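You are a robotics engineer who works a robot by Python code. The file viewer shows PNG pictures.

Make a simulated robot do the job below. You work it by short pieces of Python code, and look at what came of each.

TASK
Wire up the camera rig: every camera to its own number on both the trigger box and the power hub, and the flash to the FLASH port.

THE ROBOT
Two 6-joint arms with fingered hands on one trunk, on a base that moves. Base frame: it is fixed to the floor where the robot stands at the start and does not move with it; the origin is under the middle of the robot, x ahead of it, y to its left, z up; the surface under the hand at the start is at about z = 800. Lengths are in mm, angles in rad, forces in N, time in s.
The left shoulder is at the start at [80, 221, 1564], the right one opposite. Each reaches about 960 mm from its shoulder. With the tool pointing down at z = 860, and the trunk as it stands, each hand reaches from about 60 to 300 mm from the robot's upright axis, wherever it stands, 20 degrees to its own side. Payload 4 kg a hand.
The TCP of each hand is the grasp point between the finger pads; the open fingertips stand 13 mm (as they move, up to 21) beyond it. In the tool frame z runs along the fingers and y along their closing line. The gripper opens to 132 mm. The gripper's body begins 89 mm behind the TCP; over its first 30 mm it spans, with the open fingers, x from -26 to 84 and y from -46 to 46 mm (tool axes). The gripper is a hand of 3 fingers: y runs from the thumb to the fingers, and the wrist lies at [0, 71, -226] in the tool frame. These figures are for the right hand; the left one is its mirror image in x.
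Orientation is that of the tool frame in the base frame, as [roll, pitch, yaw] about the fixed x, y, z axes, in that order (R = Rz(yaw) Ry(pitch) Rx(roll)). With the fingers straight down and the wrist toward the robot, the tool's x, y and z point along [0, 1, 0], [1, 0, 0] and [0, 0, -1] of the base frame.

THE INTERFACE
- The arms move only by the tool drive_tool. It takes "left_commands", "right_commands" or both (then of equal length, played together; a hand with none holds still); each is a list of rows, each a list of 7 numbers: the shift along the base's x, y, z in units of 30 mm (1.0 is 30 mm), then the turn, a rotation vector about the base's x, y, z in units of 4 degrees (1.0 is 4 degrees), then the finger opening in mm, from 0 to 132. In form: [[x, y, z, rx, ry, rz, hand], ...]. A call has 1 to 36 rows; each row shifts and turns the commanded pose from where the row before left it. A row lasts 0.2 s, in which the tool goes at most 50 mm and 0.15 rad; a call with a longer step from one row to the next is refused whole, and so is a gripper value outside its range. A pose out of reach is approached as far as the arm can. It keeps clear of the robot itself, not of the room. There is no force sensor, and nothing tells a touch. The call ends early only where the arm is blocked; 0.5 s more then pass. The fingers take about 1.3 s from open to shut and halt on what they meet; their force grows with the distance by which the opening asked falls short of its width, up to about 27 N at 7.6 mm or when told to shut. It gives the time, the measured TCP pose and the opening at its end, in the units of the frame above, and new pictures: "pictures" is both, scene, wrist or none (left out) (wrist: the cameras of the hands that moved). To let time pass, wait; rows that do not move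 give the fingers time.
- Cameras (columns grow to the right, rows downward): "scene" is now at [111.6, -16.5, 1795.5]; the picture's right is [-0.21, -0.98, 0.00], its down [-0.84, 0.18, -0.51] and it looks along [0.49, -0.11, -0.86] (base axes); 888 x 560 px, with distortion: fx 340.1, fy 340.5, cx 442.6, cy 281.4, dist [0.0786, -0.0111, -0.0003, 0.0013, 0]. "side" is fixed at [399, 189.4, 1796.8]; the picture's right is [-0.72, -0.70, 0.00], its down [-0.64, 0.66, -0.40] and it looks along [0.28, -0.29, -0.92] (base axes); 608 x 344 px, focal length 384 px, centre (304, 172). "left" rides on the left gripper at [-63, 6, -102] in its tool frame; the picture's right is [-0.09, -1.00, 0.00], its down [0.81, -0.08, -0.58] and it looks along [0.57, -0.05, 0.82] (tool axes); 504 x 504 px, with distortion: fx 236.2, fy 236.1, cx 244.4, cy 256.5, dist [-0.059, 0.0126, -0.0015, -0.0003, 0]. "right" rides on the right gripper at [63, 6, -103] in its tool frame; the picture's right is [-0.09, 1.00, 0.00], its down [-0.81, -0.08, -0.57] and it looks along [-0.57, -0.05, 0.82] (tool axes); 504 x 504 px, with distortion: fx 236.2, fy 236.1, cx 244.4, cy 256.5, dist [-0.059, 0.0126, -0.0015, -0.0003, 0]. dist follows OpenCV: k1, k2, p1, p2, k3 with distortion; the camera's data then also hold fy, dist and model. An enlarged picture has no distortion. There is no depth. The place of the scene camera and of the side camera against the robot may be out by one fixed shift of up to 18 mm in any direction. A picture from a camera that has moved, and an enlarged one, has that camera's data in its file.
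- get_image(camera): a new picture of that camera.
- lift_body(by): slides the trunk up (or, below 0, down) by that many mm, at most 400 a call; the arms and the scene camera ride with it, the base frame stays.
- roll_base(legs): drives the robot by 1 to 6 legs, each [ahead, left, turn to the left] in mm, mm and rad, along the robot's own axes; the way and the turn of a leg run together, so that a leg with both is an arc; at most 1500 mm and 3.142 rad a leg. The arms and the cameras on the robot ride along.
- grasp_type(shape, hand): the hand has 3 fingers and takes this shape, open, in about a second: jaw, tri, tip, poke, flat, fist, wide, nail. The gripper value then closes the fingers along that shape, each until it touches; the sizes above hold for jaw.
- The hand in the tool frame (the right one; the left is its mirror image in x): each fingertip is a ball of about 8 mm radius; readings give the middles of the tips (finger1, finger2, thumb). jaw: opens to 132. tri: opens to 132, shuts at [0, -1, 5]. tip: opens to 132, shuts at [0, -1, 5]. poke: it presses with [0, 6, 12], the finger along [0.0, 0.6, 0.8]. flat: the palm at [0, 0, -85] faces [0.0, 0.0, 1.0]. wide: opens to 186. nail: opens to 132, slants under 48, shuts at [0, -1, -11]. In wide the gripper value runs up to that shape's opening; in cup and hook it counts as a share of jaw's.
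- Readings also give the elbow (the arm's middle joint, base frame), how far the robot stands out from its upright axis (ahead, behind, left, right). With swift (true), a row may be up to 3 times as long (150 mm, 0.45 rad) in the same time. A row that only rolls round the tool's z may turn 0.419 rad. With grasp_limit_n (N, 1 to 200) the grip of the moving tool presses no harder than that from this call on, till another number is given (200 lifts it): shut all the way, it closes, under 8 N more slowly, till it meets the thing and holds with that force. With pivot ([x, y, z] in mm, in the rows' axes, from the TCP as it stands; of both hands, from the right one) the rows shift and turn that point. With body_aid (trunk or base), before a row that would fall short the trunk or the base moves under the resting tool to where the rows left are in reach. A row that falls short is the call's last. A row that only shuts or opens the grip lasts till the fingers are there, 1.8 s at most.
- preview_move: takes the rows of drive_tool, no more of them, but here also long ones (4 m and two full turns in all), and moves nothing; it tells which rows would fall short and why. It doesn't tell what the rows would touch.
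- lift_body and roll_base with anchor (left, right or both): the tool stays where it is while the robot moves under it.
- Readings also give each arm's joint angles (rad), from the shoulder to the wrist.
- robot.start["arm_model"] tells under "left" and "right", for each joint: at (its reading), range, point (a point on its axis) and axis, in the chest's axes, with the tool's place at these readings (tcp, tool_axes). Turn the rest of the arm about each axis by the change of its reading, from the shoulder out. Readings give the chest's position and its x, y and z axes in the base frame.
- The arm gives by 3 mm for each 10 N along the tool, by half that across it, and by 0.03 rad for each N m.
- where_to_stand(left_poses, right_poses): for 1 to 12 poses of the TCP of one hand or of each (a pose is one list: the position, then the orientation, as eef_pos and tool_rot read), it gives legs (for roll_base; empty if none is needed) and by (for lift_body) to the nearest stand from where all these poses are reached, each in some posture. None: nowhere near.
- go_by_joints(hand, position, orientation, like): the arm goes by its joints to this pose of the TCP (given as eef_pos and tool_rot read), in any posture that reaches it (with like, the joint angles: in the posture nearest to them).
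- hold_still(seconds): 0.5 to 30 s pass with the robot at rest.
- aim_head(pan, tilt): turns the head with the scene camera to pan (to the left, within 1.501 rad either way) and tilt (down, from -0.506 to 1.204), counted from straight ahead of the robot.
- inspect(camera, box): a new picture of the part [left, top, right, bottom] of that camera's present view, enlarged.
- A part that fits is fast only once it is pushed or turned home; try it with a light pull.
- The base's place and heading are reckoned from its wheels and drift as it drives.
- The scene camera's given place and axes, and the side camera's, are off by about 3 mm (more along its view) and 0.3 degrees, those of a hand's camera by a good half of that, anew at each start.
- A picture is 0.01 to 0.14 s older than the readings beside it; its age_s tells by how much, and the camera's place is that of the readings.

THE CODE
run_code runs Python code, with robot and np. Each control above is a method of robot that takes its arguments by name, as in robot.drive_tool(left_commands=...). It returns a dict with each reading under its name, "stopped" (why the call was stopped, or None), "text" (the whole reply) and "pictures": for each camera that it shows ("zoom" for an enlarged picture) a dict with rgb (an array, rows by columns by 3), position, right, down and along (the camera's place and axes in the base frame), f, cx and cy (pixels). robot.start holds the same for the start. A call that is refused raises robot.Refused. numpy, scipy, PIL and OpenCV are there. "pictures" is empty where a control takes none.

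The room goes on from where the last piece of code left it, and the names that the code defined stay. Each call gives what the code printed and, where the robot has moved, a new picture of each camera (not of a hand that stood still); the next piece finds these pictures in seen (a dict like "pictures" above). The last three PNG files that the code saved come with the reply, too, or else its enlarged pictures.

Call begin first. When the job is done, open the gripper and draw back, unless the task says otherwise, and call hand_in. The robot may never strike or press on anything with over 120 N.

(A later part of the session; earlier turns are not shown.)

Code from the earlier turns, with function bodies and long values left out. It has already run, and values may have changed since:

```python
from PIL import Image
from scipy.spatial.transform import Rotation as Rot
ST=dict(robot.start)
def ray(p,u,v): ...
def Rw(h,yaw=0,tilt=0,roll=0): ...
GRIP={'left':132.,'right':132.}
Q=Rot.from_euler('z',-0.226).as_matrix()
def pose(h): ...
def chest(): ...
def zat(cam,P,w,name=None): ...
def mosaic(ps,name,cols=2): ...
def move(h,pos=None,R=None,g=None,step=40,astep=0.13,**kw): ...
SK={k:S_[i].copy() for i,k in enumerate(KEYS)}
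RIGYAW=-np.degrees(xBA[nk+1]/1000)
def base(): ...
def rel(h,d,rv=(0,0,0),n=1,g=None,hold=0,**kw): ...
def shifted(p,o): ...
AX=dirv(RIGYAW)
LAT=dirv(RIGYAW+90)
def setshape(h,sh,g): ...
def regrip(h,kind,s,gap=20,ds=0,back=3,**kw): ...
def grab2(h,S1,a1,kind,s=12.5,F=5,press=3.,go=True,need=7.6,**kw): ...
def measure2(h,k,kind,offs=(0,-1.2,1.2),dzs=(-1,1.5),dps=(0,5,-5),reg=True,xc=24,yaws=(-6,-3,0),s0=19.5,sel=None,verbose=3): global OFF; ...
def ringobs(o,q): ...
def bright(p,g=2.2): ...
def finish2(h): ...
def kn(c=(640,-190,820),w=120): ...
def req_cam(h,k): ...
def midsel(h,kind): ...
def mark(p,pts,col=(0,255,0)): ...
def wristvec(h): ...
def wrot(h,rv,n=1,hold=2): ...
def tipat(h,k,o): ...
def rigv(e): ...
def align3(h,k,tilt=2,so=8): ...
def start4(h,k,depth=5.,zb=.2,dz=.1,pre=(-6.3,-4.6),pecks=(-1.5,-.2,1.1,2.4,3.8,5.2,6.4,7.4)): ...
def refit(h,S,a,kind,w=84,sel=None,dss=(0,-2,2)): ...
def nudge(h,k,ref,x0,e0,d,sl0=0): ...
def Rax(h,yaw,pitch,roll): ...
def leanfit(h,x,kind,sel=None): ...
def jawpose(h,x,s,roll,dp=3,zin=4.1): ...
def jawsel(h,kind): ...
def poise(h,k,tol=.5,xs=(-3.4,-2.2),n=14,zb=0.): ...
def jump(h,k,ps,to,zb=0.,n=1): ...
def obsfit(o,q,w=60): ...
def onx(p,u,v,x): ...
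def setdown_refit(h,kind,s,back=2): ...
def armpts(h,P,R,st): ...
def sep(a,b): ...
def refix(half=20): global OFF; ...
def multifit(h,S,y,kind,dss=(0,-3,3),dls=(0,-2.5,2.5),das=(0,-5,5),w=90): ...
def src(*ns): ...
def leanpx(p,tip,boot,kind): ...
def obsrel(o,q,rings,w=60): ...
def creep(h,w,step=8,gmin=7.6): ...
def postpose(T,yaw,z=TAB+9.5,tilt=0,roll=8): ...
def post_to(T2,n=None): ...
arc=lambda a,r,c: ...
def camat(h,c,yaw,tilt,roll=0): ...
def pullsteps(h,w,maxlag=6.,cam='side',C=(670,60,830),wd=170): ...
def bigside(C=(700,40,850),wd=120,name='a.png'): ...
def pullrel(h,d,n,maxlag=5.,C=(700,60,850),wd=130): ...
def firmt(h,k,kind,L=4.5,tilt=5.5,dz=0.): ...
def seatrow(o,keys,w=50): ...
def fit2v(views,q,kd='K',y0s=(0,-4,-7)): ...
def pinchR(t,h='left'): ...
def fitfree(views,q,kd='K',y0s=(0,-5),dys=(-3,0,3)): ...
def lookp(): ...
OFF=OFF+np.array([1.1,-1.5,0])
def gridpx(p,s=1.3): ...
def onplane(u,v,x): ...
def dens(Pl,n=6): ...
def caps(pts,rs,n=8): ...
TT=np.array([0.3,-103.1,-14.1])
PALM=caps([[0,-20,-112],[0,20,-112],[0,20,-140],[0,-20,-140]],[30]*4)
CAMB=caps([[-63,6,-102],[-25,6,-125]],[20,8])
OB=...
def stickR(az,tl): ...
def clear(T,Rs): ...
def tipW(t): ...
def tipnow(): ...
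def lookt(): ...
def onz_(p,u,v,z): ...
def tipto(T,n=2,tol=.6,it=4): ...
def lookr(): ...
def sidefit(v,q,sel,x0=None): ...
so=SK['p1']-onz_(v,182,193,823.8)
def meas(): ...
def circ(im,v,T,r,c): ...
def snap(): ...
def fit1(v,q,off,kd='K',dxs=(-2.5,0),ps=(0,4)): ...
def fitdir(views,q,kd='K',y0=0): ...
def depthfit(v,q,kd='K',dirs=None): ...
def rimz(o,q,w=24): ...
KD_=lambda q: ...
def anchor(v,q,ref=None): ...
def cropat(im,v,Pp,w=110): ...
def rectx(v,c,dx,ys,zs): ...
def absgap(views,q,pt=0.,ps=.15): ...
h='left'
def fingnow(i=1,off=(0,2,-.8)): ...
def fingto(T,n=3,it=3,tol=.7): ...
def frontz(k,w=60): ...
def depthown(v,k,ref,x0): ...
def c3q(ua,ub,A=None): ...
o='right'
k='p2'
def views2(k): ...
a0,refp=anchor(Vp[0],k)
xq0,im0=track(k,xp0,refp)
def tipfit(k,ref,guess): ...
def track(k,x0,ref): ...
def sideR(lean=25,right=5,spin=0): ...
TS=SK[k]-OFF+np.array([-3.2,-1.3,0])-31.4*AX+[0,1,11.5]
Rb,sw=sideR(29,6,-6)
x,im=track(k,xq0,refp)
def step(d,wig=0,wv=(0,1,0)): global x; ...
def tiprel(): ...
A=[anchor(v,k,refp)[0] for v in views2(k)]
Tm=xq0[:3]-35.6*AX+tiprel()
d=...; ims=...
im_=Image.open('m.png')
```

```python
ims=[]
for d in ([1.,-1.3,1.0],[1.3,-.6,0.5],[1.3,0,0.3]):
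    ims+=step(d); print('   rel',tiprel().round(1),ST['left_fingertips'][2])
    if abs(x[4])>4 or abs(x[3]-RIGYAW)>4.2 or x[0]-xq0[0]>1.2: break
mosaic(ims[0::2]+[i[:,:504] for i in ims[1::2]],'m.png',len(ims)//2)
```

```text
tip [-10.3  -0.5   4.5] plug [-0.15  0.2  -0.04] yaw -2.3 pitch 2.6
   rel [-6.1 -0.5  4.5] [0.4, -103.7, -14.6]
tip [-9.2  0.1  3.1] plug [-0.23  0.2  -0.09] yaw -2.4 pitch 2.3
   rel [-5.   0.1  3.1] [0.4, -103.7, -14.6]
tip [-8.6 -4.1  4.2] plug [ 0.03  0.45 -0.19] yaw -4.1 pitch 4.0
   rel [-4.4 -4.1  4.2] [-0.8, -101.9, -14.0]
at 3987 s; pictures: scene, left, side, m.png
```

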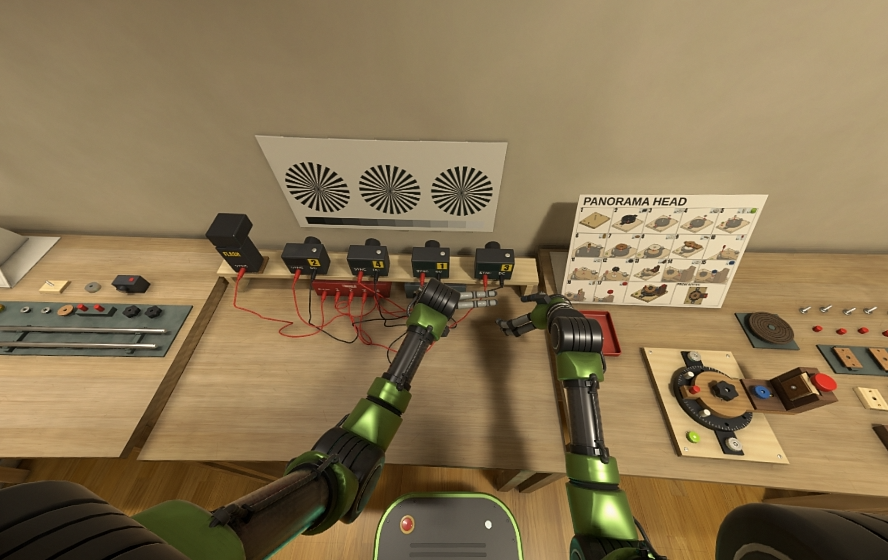

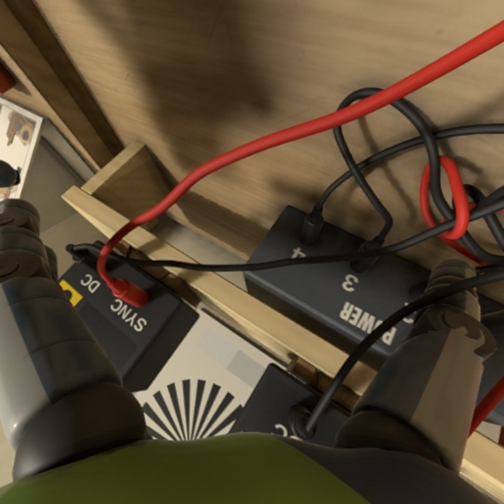

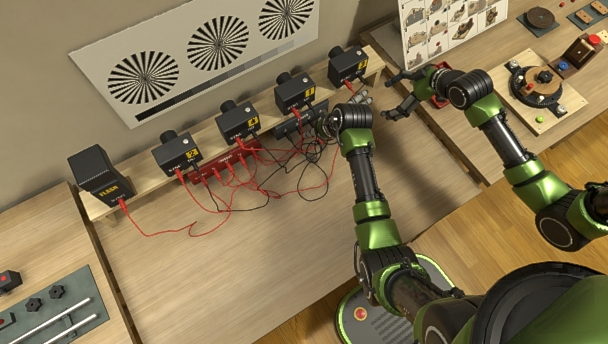

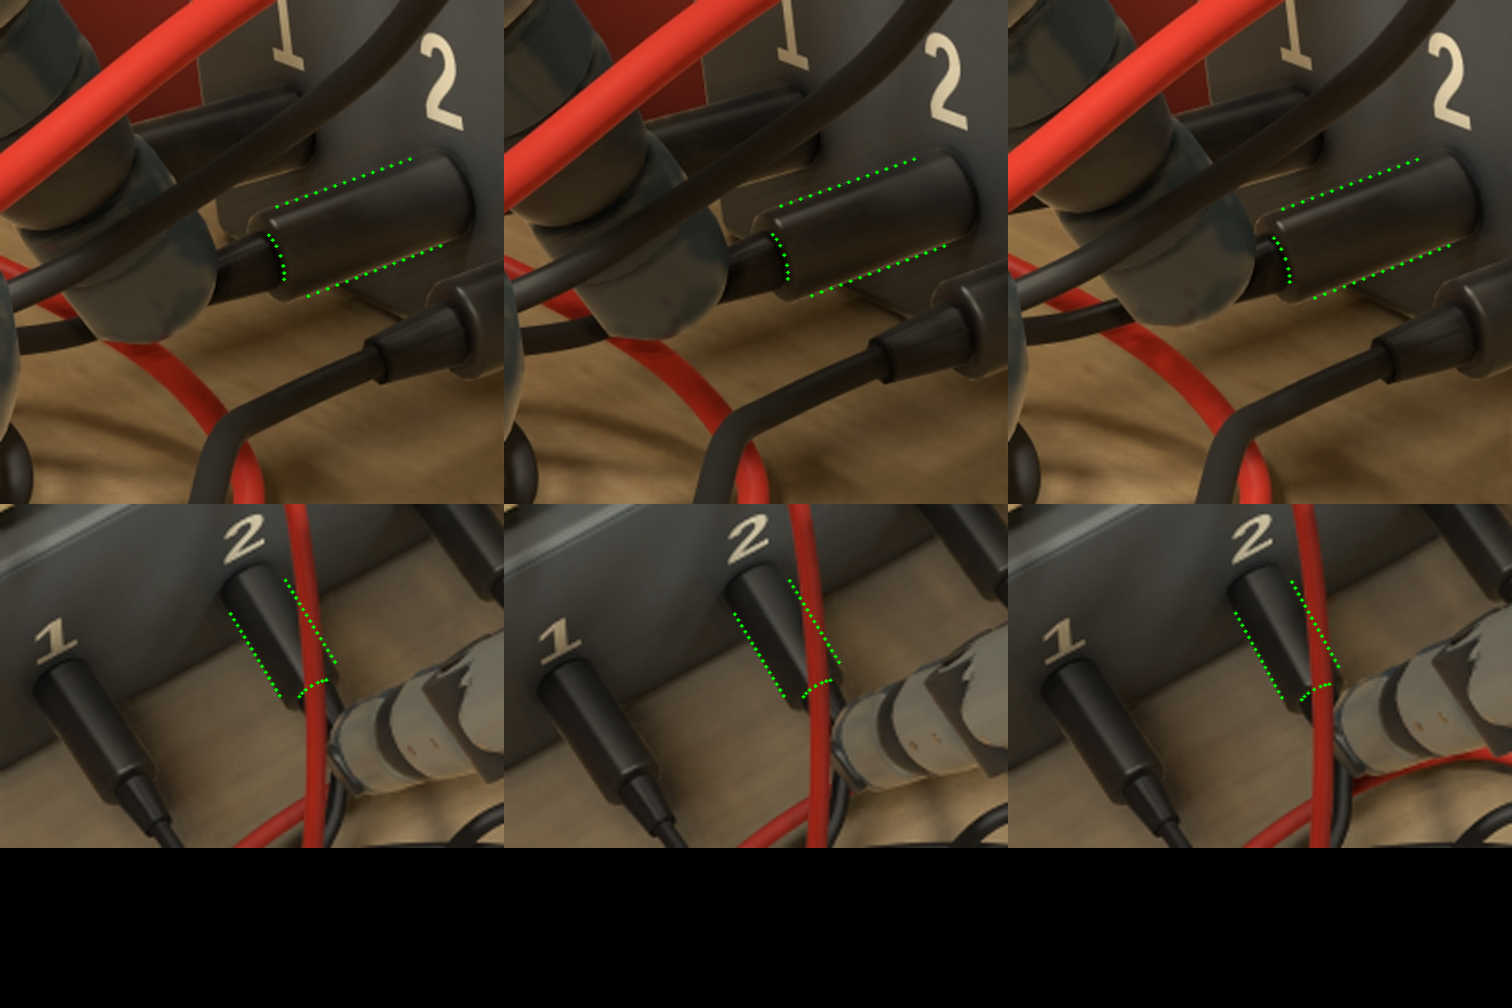

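```python
rel(h,[-3,-1,5],n=2,hold=1); rel(h,[-2,0,8],n=2,hold=1)
for t in (40,70): move(h,TS-t*sw-Rb@TT+[-3,0,0],Rb,step=10)
po,Ro=pose(o); move(o,po+[-10,-60,0],Ro)
move(h,TS-150*sw-Rb@TT,Rb,step=20)
move(o,po,Ro,step=20); rel(o,[0,0,0],hold=2)
x,im=track(k,xq0,refp); print((x[:3]-xq0[:3]).round(2),x[3]-RIGYAW,x[4])
for g,md,ds,th in [(0,(362,255),(300,290),(143,215)),(12,(398,255),(325,295),(122,208)),(22,(405,253),(335,294),(112,207)),(70,(440,247),(380,296),(82,192))]:
    print(g,'mid',onplane(*md,-23).round(),'dist',onplane(*ds,-21).round(),'thumb mid',onplane(*th,-11).round())
mosaic(im,'m.png',2)
```

```text
[-0.45  0.35 -0.2 ] -3.9759358592549887 3.4787868086094402
0 mid [-23.  35. -45.] dist [-21.  21. -14.] thumb mid [-11. -38. -42.]
12 mid [-23.  44. -47.] dist [-21.  32. -12.] thumb mid [-11. -44. -45.]
22 mid [-23.  46. -48.] dist [-21.  35. -13.] thumb mid [-11. -48. -45.]
70 mid [-23.  53. -52.] dist [-21.  53. -15.] thumb mid [-11. -55. -52.]
at 3996 s; pictures: scene, left, side, m.png
```

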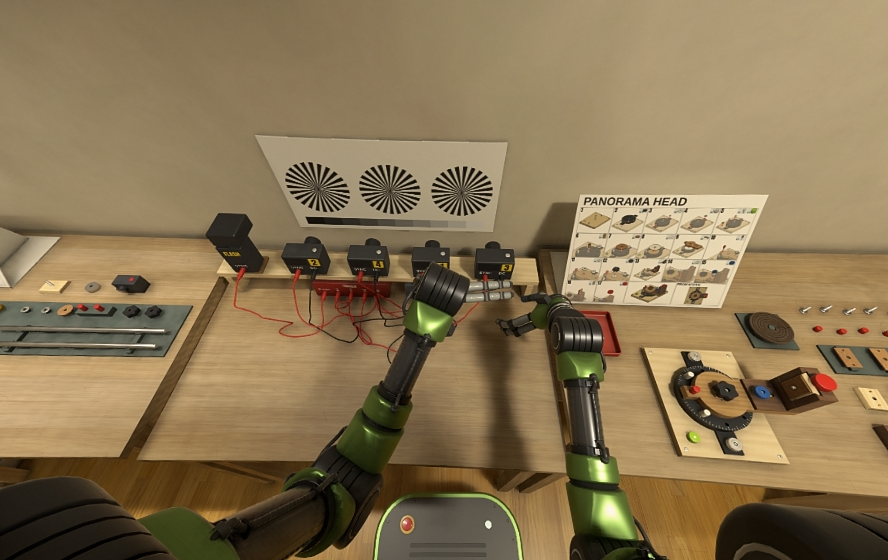

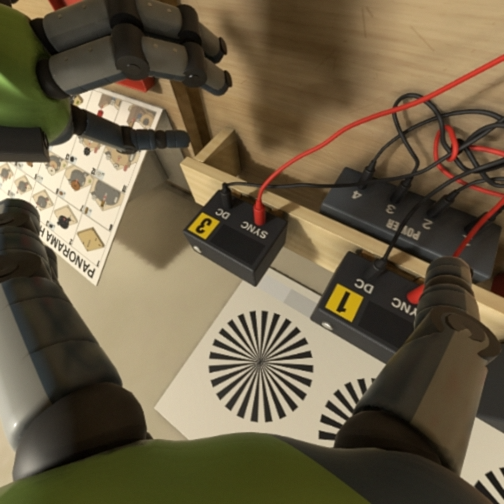

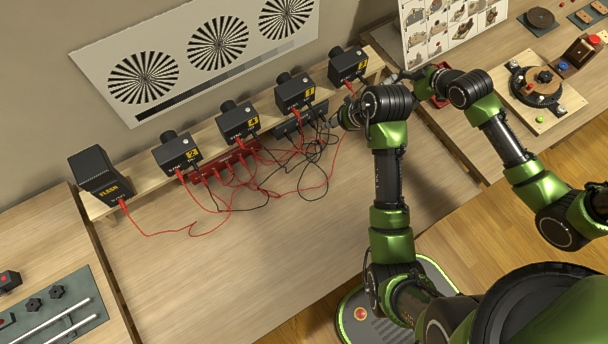

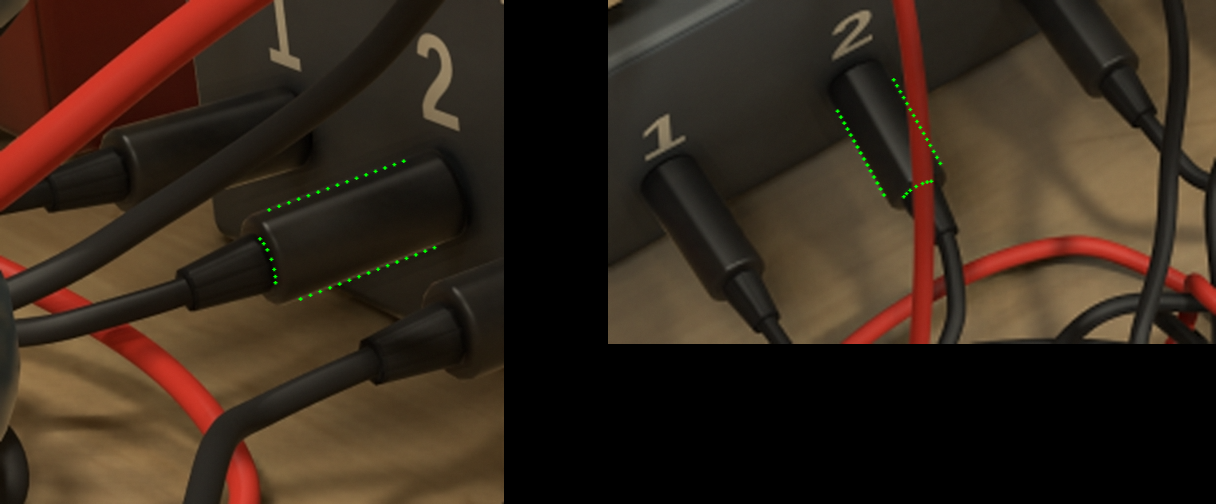

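```python
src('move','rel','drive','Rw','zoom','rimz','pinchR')
a=zat('right',SK['p2']-OFF-30*AX,150,'a.png')
b=zat('side',SK['p2']-so-30*AX,110,'b.png')
c=robot.get_image(camera='scene')
from PIL import Image
Image.fromarray(c['pictures']['scene']['rgb']).save('c.png')
print({k_:np.round(v,1) for k_,v in SK.items()})
print(Q, GRIP)
```

```text
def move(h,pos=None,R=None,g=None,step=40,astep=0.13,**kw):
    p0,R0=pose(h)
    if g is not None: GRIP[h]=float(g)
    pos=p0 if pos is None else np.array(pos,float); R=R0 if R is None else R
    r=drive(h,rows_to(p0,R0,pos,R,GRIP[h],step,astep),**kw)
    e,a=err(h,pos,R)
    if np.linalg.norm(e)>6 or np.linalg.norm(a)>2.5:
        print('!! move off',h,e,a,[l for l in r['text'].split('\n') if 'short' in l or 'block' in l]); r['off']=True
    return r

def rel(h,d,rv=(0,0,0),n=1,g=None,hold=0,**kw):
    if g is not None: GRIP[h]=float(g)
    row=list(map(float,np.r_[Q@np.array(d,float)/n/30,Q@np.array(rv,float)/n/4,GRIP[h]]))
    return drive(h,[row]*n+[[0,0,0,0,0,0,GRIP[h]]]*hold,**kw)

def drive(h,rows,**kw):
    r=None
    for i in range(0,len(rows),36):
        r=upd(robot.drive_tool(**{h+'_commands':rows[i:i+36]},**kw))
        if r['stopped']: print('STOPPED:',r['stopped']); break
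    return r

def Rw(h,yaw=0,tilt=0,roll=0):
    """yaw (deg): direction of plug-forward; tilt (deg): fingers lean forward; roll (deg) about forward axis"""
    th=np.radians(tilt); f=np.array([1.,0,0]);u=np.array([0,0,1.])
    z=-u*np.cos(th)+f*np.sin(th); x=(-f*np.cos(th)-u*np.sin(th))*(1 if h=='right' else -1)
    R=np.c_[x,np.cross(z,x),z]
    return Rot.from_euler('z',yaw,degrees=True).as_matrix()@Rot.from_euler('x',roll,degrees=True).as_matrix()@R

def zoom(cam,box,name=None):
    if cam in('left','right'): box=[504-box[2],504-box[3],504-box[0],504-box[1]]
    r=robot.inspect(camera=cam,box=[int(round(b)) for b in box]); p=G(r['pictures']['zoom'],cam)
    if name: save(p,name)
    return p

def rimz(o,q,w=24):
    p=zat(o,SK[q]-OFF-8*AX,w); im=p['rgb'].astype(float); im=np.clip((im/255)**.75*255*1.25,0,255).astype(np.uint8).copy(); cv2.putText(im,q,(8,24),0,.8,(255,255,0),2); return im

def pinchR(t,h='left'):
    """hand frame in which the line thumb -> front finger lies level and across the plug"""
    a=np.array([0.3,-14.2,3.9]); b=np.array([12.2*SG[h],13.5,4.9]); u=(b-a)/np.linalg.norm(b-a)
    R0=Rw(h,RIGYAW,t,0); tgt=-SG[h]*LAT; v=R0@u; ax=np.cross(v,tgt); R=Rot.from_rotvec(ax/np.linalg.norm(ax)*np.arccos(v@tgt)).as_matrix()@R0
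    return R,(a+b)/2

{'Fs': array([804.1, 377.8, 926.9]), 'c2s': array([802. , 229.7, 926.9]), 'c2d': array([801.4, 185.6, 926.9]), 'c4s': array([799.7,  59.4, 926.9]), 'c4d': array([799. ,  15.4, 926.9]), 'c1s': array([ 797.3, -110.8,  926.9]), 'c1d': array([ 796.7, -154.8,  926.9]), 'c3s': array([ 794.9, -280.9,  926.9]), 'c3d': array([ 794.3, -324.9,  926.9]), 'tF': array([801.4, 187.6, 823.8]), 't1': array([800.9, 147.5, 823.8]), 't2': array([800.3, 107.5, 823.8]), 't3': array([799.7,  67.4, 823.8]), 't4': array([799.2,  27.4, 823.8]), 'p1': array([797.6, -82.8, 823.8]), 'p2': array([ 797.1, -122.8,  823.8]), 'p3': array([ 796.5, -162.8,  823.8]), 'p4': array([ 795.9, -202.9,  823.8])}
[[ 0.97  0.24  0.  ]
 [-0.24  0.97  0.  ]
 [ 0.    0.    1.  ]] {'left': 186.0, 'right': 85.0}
at 3996 s; pictures: a.png, b.png, c.png
```

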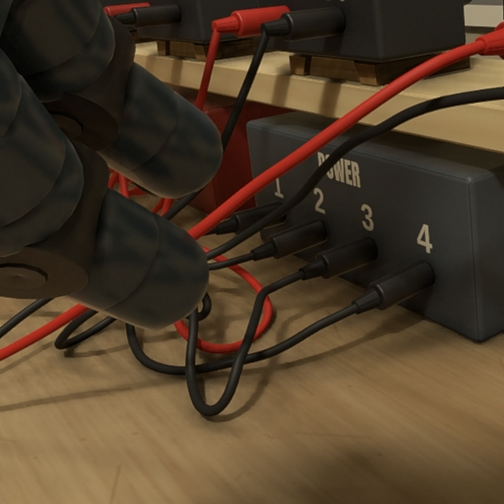

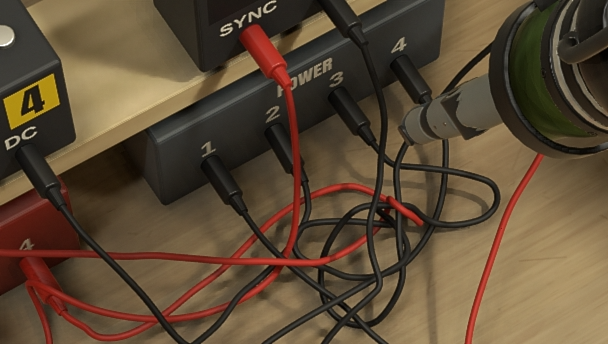

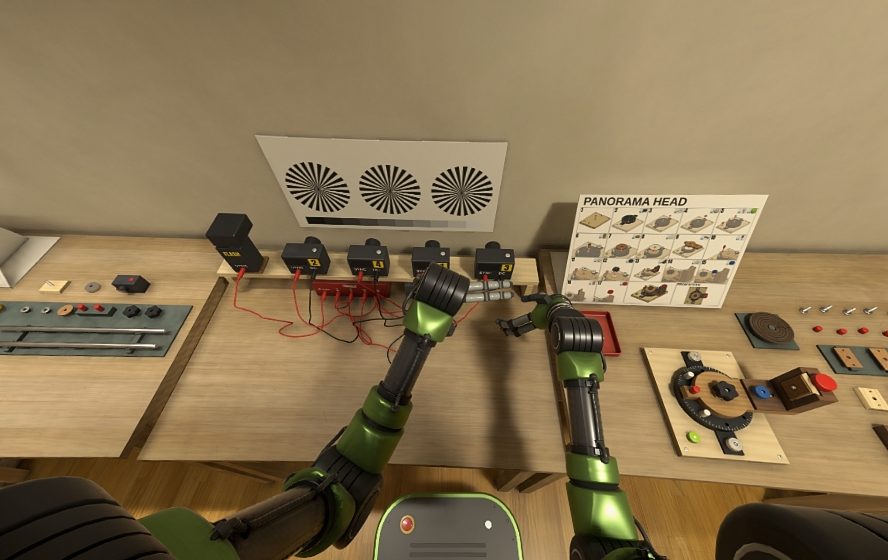

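```python
import types
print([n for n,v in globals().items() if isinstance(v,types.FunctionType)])
for n,v in OB.items(): print(n,len(v),np.round(v[::max(1,len(v)//7)]).tolist())
print(PALM[0].shape, PALM[0].min(0),PALM[0].max(0),PALM[1][:3]); print(CAMB)
print(pose('left')[0],pose('right')[0],base(),chest()[0])
print(ST['right_fingertips'],ST['left_fingertips'])
```

```text
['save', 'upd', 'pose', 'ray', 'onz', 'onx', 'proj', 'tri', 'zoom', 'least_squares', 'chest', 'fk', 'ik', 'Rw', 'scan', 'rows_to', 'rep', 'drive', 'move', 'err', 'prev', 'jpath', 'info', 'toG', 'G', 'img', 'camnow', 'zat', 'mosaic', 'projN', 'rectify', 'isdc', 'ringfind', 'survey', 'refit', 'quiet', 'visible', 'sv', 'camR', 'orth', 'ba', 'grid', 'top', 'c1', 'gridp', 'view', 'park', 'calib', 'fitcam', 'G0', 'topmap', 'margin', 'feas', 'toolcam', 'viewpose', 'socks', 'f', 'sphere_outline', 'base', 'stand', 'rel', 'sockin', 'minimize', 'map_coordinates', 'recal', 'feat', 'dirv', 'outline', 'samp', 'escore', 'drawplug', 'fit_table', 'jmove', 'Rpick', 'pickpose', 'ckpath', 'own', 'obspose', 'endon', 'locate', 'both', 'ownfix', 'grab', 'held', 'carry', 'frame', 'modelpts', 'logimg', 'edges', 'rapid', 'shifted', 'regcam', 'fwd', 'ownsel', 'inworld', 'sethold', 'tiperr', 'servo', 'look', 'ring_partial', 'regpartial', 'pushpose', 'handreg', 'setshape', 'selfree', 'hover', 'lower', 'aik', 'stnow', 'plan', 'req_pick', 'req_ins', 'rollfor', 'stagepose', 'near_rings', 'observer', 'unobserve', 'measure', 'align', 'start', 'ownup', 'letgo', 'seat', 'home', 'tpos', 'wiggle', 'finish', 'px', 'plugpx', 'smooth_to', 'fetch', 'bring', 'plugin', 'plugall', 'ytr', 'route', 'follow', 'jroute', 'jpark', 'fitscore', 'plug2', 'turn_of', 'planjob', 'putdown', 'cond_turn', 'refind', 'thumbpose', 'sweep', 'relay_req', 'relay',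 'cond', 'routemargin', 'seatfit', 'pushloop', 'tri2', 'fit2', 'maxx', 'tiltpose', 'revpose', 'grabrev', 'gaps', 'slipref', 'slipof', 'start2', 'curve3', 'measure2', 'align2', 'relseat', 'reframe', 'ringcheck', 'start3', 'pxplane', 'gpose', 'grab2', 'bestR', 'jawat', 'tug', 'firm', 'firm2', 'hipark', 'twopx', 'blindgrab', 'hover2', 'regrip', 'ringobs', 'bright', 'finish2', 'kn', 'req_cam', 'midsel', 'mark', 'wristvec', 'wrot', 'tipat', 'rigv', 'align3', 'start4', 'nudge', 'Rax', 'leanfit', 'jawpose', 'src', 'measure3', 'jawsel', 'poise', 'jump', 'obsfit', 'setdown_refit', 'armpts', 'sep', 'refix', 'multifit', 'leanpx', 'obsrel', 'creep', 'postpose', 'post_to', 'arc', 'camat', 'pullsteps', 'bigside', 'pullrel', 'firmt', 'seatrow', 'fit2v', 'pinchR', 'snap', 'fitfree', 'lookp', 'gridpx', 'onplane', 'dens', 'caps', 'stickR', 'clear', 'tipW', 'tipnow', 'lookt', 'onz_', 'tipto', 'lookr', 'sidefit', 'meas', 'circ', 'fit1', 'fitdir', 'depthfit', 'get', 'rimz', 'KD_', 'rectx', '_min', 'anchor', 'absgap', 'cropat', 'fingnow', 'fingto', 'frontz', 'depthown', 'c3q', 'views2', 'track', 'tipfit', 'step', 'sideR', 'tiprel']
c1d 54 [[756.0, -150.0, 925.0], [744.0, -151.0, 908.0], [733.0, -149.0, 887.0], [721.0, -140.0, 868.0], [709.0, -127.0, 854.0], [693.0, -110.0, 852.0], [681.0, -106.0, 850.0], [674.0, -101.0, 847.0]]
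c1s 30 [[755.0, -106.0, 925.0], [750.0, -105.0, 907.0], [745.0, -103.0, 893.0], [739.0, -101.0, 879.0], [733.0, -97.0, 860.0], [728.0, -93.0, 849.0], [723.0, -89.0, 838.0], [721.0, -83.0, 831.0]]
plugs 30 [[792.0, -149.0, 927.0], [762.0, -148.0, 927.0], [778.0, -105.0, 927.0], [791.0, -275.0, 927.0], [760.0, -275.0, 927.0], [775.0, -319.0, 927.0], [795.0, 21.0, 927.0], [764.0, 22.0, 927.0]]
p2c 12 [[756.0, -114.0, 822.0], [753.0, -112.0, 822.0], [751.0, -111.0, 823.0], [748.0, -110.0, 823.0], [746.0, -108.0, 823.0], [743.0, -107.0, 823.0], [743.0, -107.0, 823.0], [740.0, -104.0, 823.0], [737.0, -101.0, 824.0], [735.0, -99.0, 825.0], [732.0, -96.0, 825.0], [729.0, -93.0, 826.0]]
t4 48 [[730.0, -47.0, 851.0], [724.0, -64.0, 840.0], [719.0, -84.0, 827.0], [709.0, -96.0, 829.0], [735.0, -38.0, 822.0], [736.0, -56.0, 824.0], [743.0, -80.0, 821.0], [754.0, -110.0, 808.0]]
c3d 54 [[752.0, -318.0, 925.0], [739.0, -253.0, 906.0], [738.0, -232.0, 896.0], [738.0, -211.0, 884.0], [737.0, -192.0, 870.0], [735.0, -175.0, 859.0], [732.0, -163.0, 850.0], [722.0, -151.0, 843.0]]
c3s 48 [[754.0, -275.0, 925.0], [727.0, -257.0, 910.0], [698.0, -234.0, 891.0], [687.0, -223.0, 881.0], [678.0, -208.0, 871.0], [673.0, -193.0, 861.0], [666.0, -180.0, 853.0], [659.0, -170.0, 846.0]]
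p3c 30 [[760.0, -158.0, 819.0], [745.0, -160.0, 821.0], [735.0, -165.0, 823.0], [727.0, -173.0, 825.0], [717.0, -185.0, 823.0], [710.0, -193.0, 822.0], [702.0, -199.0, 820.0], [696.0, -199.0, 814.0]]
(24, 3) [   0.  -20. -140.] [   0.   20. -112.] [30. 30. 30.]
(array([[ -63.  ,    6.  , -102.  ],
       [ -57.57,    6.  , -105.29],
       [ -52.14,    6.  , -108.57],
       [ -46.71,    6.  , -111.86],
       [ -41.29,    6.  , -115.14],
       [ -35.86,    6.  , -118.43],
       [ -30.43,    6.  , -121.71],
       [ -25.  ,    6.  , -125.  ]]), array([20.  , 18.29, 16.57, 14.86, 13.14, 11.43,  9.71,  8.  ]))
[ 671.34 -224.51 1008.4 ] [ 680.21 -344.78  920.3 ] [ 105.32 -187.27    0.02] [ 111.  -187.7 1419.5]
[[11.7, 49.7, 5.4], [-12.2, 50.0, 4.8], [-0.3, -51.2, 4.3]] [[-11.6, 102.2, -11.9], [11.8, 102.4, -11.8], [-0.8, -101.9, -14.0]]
at 3996 s; pictures: none, as the robot has not moved
```

```python
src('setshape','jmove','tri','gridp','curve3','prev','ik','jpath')
rel('right',[-20,-60,20],n=3,hold=1)
rel('left',-sw*80,n=4,hold=1)
setshape('left','jaw')
print(pose('left')[0],pose('right')[0],GRIP)
```

```text
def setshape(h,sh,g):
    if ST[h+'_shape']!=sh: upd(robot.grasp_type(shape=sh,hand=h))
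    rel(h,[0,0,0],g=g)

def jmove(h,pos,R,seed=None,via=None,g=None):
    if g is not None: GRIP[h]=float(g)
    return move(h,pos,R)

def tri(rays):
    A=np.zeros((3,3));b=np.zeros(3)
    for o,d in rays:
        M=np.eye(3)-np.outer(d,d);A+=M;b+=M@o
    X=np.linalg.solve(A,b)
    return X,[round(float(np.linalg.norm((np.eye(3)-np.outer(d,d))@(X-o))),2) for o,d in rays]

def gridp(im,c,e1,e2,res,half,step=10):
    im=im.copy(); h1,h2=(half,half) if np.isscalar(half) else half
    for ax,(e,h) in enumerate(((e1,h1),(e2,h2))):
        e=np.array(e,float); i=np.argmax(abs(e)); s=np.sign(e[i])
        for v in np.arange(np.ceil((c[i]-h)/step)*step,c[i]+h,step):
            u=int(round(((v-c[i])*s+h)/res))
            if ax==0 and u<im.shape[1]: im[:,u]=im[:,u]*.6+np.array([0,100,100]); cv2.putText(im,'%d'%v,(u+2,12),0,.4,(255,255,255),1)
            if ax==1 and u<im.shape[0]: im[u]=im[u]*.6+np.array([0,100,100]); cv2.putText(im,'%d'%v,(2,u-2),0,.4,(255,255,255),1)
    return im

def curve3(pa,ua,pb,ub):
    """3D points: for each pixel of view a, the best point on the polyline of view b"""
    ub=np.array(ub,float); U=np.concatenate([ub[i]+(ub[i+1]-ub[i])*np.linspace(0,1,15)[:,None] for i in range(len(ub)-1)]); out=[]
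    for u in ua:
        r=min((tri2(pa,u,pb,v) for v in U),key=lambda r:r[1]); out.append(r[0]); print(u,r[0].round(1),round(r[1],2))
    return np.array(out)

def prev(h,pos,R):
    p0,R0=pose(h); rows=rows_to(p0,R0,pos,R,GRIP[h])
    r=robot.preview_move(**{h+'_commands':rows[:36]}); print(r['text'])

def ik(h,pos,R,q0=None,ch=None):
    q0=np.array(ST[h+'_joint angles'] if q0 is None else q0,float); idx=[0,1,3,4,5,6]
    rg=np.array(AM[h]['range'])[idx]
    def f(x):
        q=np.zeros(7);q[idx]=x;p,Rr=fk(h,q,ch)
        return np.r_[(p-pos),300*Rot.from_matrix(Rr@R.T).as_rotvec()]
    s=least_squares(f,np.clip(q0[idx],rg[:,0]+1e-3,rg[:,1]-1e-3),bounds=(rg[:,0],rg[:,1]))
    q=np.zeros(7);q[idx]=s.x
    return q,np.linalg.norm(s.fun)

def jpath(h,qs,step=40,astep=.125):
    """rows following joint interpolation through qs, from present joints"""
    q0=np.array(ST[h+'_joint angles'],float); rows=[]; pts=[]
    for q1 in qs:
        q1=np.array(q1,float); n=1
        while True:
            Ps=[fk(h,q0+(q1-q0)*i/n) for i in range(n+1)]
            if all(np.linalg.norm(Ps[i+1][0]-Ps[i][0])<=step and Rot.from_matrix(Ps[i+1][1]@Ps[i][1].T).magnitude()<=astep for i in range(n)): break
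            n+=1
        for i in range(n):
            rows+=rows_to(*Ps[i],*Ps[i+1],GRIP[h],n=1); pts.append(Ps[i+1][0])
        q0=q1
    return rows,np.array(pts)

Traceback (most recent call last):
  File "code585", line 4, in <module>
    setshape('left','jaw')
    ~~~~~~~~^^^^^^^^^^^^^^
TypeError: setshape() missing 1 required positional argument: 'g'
at 3999 s; pictures: scene, right, left, side
```

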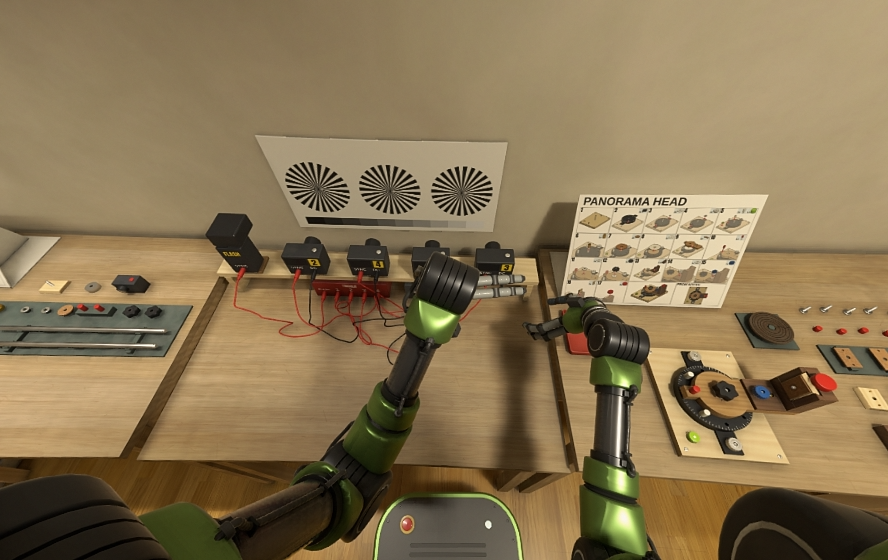

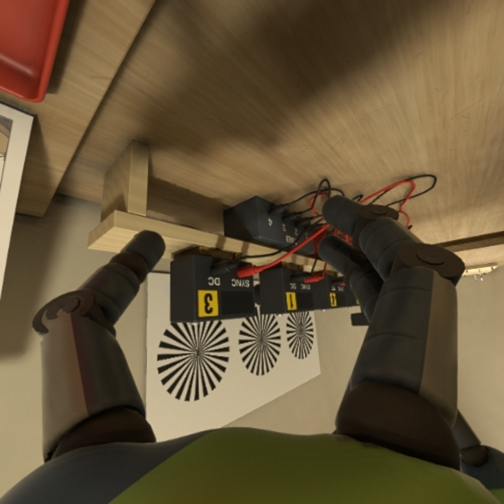

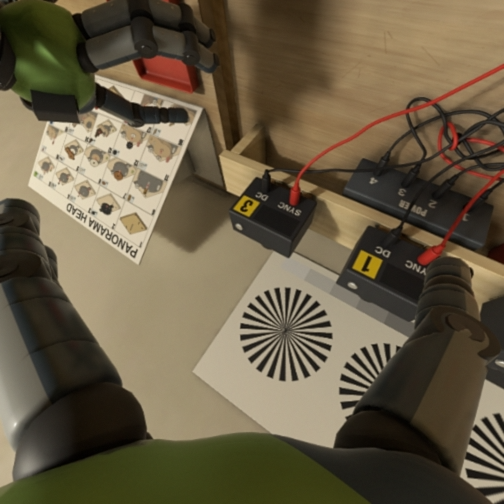

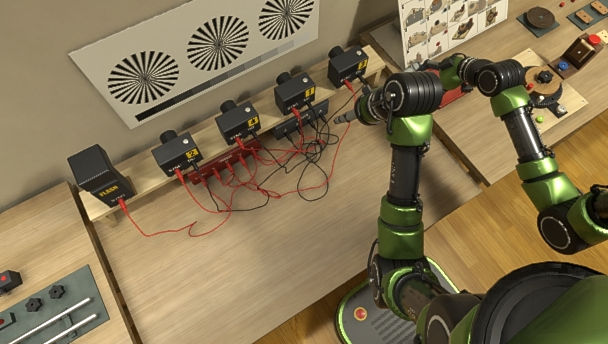

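```python
setshape('left','jaw',85)
move('left',[620,60,1080],Rw('left',-20,35))
print(pose('left')[0])
pS=shifted(zat('side',np.array([690,-110,840])-so,150,'a.png'),so)
pC=zat('scene',np.array([690,-110,840]),150,'b.png')
pR=shifted(zat('right',np.array([700,-110,850]),220,'c.png'),OFF)
```

```text
[ 619.76   61.33 1077.1 ]
at 4004 s; pictures: scene, left, side, a.png, b.png, c.png
```

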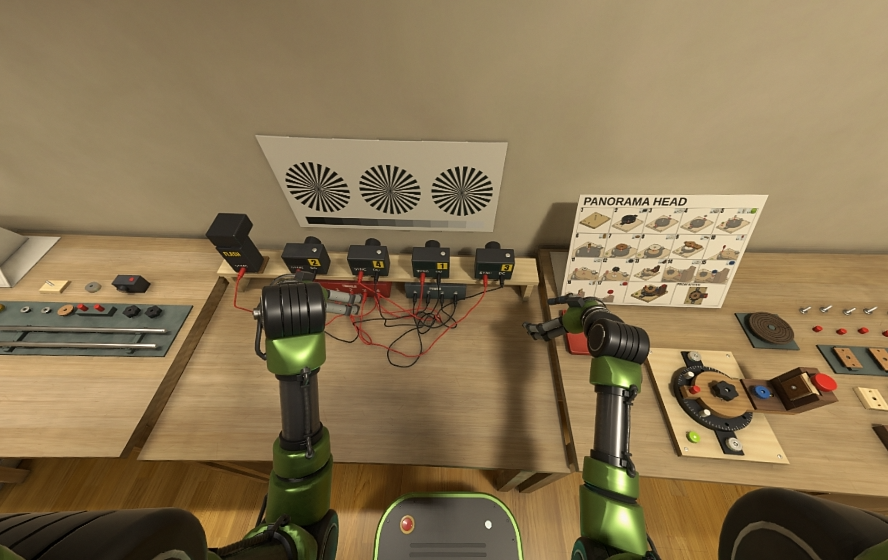

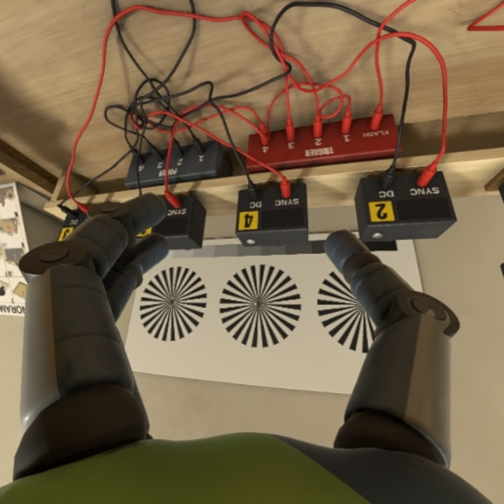

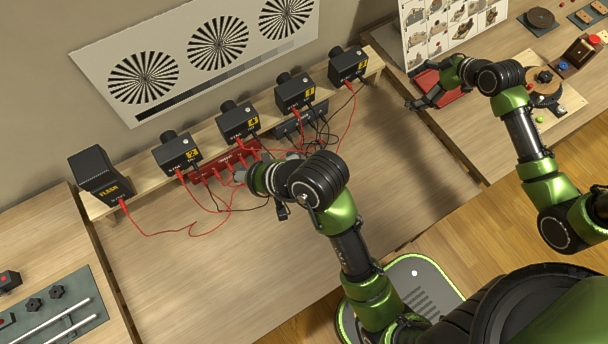

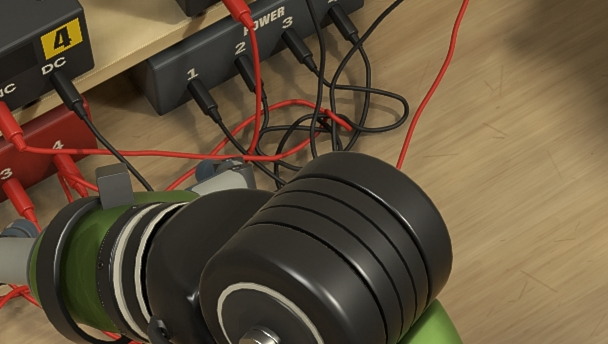

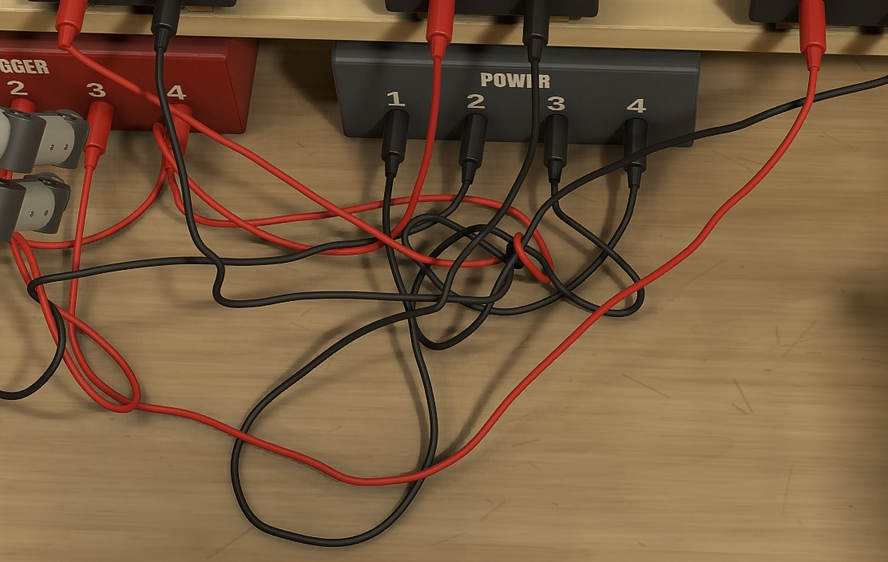

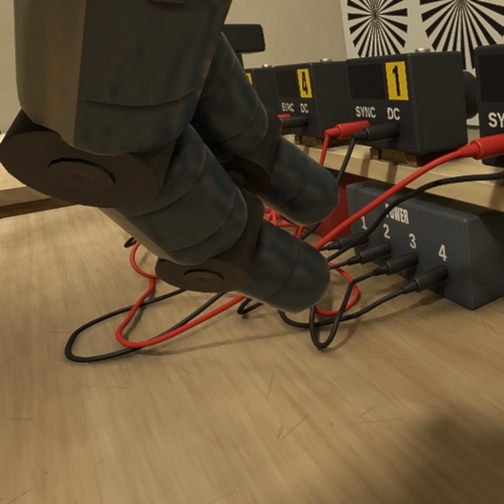

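```python
def planeline(p,u1,u2,p2,u):
    o1,d1=ray(p,*u1) if True else None; _,d2=ray(p,*u2); n=np.cross(d1,d2); o2,d=ray(p2,*u); t=((o1-o2)@n)/(d@n); return o2+t*d
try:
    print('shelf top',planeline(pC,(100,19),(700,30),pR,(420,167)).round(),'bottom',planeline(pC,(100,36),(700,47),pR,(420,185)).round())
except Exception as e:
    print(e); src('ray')
def handpts(g,hh='right',gt=None):
    gt=g if gt is None else gt
    def I(gg,tab): return np.array([np.interp(gg,[0,12,22,70,132],[t[i] for t in tab]) for i in (0,1)])
    out={}
    for nm,x in (('rear',12),('front',-12)):
        P=[(8+.5*g,5),I(g,[(21,-14),(32,-12),(35,-13),(53,-15),(75,-22)]),I(g,[(35,-45),(44,-47),(46,-48),(53,-52),(62,-58)]),(30,-86)]
        P=np.array([[x,a,b] for a,b in P]); out[nm]=P
    P=[(-9-.5*gt,4),I(gt,[(-22,-13),(-32,-11),(-36,-12),(-54,-15),(-76,-22)]),I(gt,[(-38,-42),(-44,-45),(-48,-45),(-55,-52),(-63,-58)]),(-30,-86)]
    out['thumb']=np.array([[0,a,b] for a,b in P]); res={}
    for nm,P in out.items():
        rr=np.array([8,10,12,12.]); t=np.linspace(0,3,25); res[nm]=(np.c_[[np.interp(t,range(4),P[:,i]) for i in range(3)]].T,np.interp(t,range(4),rr))
    pp=np.array([[x,y,z] for x in (-14,0,14) for y in (-30,-15,0,15,30) for z in (-100,-115,-130)],float); res['palm']=(pp,np.full(len(pp),15.))
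    pp=np.array([[x,y,z] for x,z in ((63,-103),(66,-115),(50,-115),(35,-122)) for y in (-4,6,16)],float); res['cam']=(pp,np.full(len(pp),17.))
    pp=np.array([[0,71*f_,-150-76*f_] for f_ in np.linspace(0,1,6)]); res['wrist']=(pp,np.full(len(pp),45.))
    if hh=='left': res={n:(p*[-1,1,1],r) for n,(p,r) in res.items()}
    return res
print(AX,LAT)
```

```text
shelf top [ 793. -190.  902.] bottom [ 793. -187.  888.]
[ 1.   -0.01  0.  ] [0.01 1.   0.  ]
at 4004 s; pictures: none, as the robot has not moved
```

```python
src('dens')
def dline(P,st=3):
    P=np.array(P,float); out=[]
    for a,b in zip(P[:-1],P[1:]):
        n=max(1,int(np.linalg.norm(b-a)/st)); out+=[a+(b-a)*i/n for i in range(n)]
    return np.array(out+[P[-1]])
OB2={n:(dline(v),2.) for n,v in OB.items() if n not in('plugs','p2c')}
OB2['c1d']=(dline(np.r_[OB['c1d'],[[640,-65,830],[600,-40,810]]]),2.)
for q in ('c1s','c1d','c3s','c4d','p1','p3','p4'):
    P=SK[q]-np.r_[OFF[:2],0]; OB2['P'+q]=(dline([P,P-(28 if q[0]=='p' else 34)*AX]),6.5)
OB2['p1c']=(dline([[757,-76,823],[735,-76,818],[700,-90,808]]),2.5)
OB2['knot']=(dline([[735,-150,838],[720,-140,838],[705,-130,835],[700,-150,828],[725,-165,828]]),2.)
def boxd(W,lo,hi): return np.linalg.norm(np.maximum(np.maximum(lo-W,W-hi),0),axis=1)
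BOX={'shelf':(np.array([789,-500,888.]),np.array([900,500,902.])),'hub':(np.array([791.5,-235,800.]),np.array([850,-45,862.])),'cams':(np.array([791,-500,910.]),np.array([860,500,990.])),'table':(np.array([0,-900,700.]),np.array([900,900,801.]))}
def clr(P,R,g,hh='right',lim=12,gt=None,skip=()):
    out={}
    for nm,(pts,rs) in handpts(g,hh,gt).items():
        W=P+pts@R.T
        for o_,(Q_,r_) in OB2.items():
            if o_ in skip: continue
            c=(np.linalg.norm(W[:,None]-Q_[None],axis=2)-rs[:,None]).min()-r_
            if c<lim: out[nm+'-'+o_]=int(round(c))
        for o_,(lo,hi) in BOX.items():
            c=(boxd(W,lo,hi)-rs).min()
            if c<lim: out[nm+'-'+o_]=int(round(c))
    return out
def rearR(t,roll=0,yaw=0,hh='right',g=4):
    sx=1 if hh=='right' else -1
    a=np.array([0,-9-.5*g,4.]); b=np.array([12*sx,8+.5*g,5.]); u=(b-a)/np.linalg.norm(b-a)
    R0=Rw(hh,0,t,0); tgt=np.array([0,sx,0.]); v=R0@u; ax=np.cross(v,tgt); R=Rot.from_rotvec(ax/np.linalg.norm(ax)*np.arccos(v@tgt)).as_matrix()@R0
    R=Rot.from_euler('z',yaw+RIGYAW,degrees=True).as_matrix()@Rot.from_euler('x',roll,degrees=True).as_matrix()@R
    return R,(a+b)/2
PP=np.array([760.5,-116.5,823.])
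for hh in ('right','left'):
  for t in (40,45,50,55):
    for roll in (-20,-10,0,10,20):
        R,m=rearR(t,roll,0,hh); c=clr(PP-R@m,R,4,hh,lim=8); print(hh,t,roll,c)
```

```text
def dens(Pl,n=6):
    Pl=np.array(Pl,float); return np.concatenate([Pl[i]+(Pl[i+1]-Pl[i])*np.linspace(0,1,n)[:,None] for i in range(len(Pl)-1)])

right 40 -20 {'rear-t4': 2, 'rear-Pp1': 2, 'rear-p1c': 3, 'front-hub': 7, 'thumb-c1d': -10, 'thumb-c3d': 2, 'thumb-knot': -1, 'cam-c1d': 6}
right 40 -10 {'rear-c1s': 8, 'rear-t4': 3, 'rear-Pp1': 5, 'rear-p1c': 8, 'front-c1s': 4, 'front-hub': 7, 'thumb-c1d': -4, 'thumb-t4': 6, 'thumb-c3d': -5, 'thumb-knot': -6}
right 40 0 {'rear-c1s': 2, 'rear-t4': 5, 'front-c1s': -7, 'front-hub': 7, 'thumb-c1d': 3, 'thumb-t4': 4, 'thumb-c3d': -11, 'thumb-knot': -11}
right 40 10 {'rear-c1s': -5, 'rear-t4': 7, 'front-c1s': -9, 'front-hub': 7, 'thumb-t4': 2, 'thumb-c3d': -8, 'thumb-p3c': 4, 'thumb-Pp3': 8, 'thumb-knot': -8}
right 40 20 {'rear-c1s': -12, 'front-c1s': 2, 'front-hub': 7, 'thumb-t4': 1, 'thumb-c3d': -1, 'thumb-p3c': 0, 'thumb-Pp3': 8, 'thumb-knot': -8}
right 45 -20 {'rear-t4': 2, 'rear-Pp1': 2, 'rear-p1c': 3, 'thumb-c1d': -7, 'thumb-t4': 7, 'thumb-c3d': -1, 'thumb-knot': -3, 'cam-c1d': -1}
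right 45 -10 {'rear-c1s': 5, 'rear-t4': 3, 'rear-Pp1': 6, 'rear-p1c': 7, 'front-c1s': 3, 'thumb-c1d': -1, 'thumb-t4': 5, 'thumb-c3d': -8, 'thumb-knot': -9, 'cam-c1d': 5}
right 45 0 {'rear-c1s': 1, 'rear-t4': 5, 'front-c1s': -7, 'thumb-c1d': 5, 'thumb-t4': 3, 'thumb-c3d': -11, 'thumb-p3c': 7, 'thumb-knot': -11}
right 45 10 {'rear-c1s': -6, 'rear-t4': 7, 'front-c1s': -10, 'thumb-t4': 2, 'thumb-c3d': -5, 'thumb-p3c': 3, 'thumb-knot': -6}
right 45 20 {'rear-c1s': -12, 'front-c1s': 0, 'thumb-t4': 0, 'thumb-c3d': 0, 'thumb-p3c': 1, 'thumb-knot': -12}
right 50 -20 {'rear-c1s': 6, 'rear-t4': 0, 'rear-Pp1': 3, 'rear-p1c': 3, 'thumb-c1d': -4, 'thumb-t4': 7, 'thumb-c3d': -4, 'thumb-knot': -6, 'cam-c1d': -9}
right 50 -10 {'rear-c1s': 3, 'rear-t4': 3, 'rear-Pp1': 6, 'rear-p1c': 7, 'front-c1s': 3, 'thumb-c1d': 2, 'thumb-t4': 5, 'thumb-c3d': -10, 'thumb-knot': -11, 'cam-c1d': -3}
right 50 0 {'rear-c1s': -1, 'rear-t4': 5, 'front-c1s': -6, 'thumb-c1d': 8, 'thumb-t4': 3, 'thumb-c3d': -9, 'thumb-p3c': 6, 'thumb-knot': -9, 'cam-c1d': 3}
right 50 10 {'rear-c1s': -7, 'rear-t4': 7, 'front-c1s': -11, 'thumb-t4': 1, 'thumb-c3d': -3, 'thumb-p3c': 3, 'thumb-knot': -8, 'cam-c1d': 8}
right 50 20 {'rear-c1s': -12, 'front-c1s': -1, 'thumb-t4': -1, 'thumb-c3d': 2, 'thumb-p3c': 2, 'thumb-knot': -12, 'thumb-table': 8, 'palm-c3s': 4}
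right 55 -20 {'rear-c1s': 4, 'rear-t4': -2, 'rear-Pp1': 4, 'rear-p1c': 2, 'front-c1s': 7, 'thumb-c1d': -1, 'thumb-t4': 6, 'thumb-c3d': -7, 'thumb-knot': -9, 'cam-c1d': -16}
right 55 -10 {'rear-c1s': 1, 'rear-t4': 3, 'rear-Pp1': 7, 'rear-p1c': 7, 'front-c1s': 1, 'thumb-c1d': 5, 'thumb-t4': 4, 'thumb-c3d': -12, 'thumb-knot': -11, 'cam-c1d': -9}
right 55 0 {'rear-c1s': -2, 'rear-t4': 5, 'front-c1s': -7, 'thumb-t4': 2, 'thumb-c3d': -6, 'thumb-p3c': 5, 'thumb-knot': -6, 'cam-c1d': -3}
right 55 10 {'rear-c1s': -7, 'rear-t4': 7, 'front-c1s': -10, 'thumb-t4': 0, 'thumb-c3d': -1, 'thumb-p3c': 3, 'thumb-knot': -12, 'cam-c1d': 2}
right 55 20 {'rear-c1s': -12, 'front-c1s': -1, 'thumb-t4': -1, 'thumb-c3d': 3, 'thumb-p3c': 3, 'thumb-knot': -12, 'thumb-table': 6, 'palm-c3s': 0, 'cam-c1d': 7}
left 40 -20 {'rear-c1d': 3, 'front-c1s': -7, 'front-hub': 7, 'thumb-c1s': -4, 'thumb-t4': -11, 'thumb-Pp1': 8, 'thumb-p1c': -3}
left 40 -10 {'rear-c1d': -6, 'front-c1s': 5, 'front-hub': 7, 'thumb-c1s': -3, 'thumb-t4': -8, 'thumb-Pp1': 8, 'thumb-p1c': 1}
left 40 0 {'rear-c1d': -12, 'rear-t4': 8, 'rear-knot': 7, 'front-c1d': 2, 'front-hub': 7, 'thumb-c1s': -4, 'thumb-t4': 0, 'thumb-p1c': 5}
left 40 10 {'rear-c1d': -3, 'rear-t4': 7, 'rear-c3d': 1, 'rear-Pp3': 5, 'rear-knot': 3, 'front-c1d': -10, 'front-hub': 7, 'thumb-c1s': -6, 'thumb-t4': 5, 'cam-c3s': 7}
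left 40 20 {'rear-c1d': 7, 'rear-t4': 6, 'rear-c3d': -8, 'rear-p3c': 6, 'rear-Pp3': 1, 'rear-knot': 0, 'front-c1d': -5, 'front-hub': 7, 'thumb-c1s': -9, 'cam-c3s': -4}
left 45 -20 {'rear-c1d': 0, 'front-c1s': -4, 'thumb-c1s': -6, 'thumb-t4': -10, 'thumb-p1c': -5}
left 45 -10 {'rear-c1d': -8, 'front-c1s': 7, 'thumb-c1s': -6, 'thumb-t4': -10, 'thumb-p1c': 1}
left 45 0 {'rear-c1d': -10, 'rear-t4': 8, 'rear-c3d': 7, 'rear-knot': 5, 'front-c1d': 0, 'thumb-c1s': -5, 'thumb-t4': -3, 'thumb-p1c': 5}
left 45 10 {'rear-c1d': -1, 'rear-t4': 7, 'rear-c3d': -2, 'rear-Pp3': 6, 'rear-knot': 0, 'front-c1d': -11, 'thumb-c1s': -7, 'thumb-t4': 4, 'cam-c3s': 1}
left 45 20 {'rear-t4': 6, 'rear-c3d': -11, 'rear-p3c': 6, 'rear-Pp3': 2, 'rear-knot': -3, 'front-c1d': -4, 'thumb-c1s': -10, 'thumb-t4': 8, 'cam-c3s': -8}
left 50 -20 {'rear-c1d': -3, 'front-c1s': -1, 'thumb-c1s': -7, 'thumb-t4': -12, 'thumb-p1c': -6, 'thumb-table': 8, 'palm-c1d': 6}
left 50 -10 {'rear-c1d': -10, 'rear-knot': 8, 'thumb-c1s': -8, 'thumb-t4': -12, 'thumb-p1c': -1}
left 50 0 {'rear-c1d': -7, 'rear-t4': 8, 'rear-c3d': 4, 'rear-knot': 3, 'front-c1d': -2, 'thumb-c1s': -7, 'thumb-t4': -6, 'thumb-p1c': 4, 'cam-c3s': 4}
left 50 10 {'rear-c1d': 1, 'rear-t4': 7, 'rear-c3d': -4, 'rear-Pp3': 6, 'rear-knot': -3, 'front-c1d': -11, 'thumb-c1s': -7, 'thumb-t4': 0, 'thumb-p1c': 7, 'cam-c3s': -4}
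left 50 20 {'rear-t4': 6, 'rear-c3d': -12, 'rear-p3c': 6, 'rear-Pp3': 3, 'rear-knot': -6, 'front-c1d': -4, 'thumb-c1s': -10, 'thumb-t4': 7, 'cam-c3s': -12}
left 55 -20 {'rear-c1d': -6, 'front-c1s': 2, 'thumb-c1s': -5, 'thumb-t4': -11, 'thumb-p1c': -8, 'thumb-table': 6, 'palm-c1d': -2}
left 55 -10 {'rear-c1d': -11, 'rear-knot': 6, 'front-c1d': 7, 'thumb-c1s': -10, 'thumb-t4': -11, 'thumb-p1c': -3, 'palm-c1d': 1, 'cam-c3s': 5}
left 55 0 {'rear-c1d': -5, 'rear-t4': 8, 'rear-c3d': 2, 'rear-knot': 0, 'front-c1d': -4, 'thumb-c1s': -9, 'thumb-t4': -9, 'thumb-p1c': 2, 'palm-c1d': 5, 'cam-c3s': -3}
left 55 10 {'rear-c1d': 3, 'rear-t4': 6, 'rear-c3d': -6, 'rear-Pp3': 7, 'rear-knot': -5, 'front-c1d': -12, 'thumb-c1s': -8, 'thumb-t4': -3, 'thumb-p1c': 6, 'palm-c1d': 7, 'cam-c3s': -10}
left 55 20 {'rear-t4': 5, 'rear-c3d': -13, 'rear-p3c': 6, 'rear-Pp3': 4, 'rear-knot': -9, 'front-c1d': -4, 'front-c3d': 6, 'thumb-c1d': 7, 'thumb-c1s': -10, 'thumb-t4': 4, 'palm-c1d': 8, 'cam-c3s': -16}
at 4004 s; pictures: none, as the robot has not moved
```

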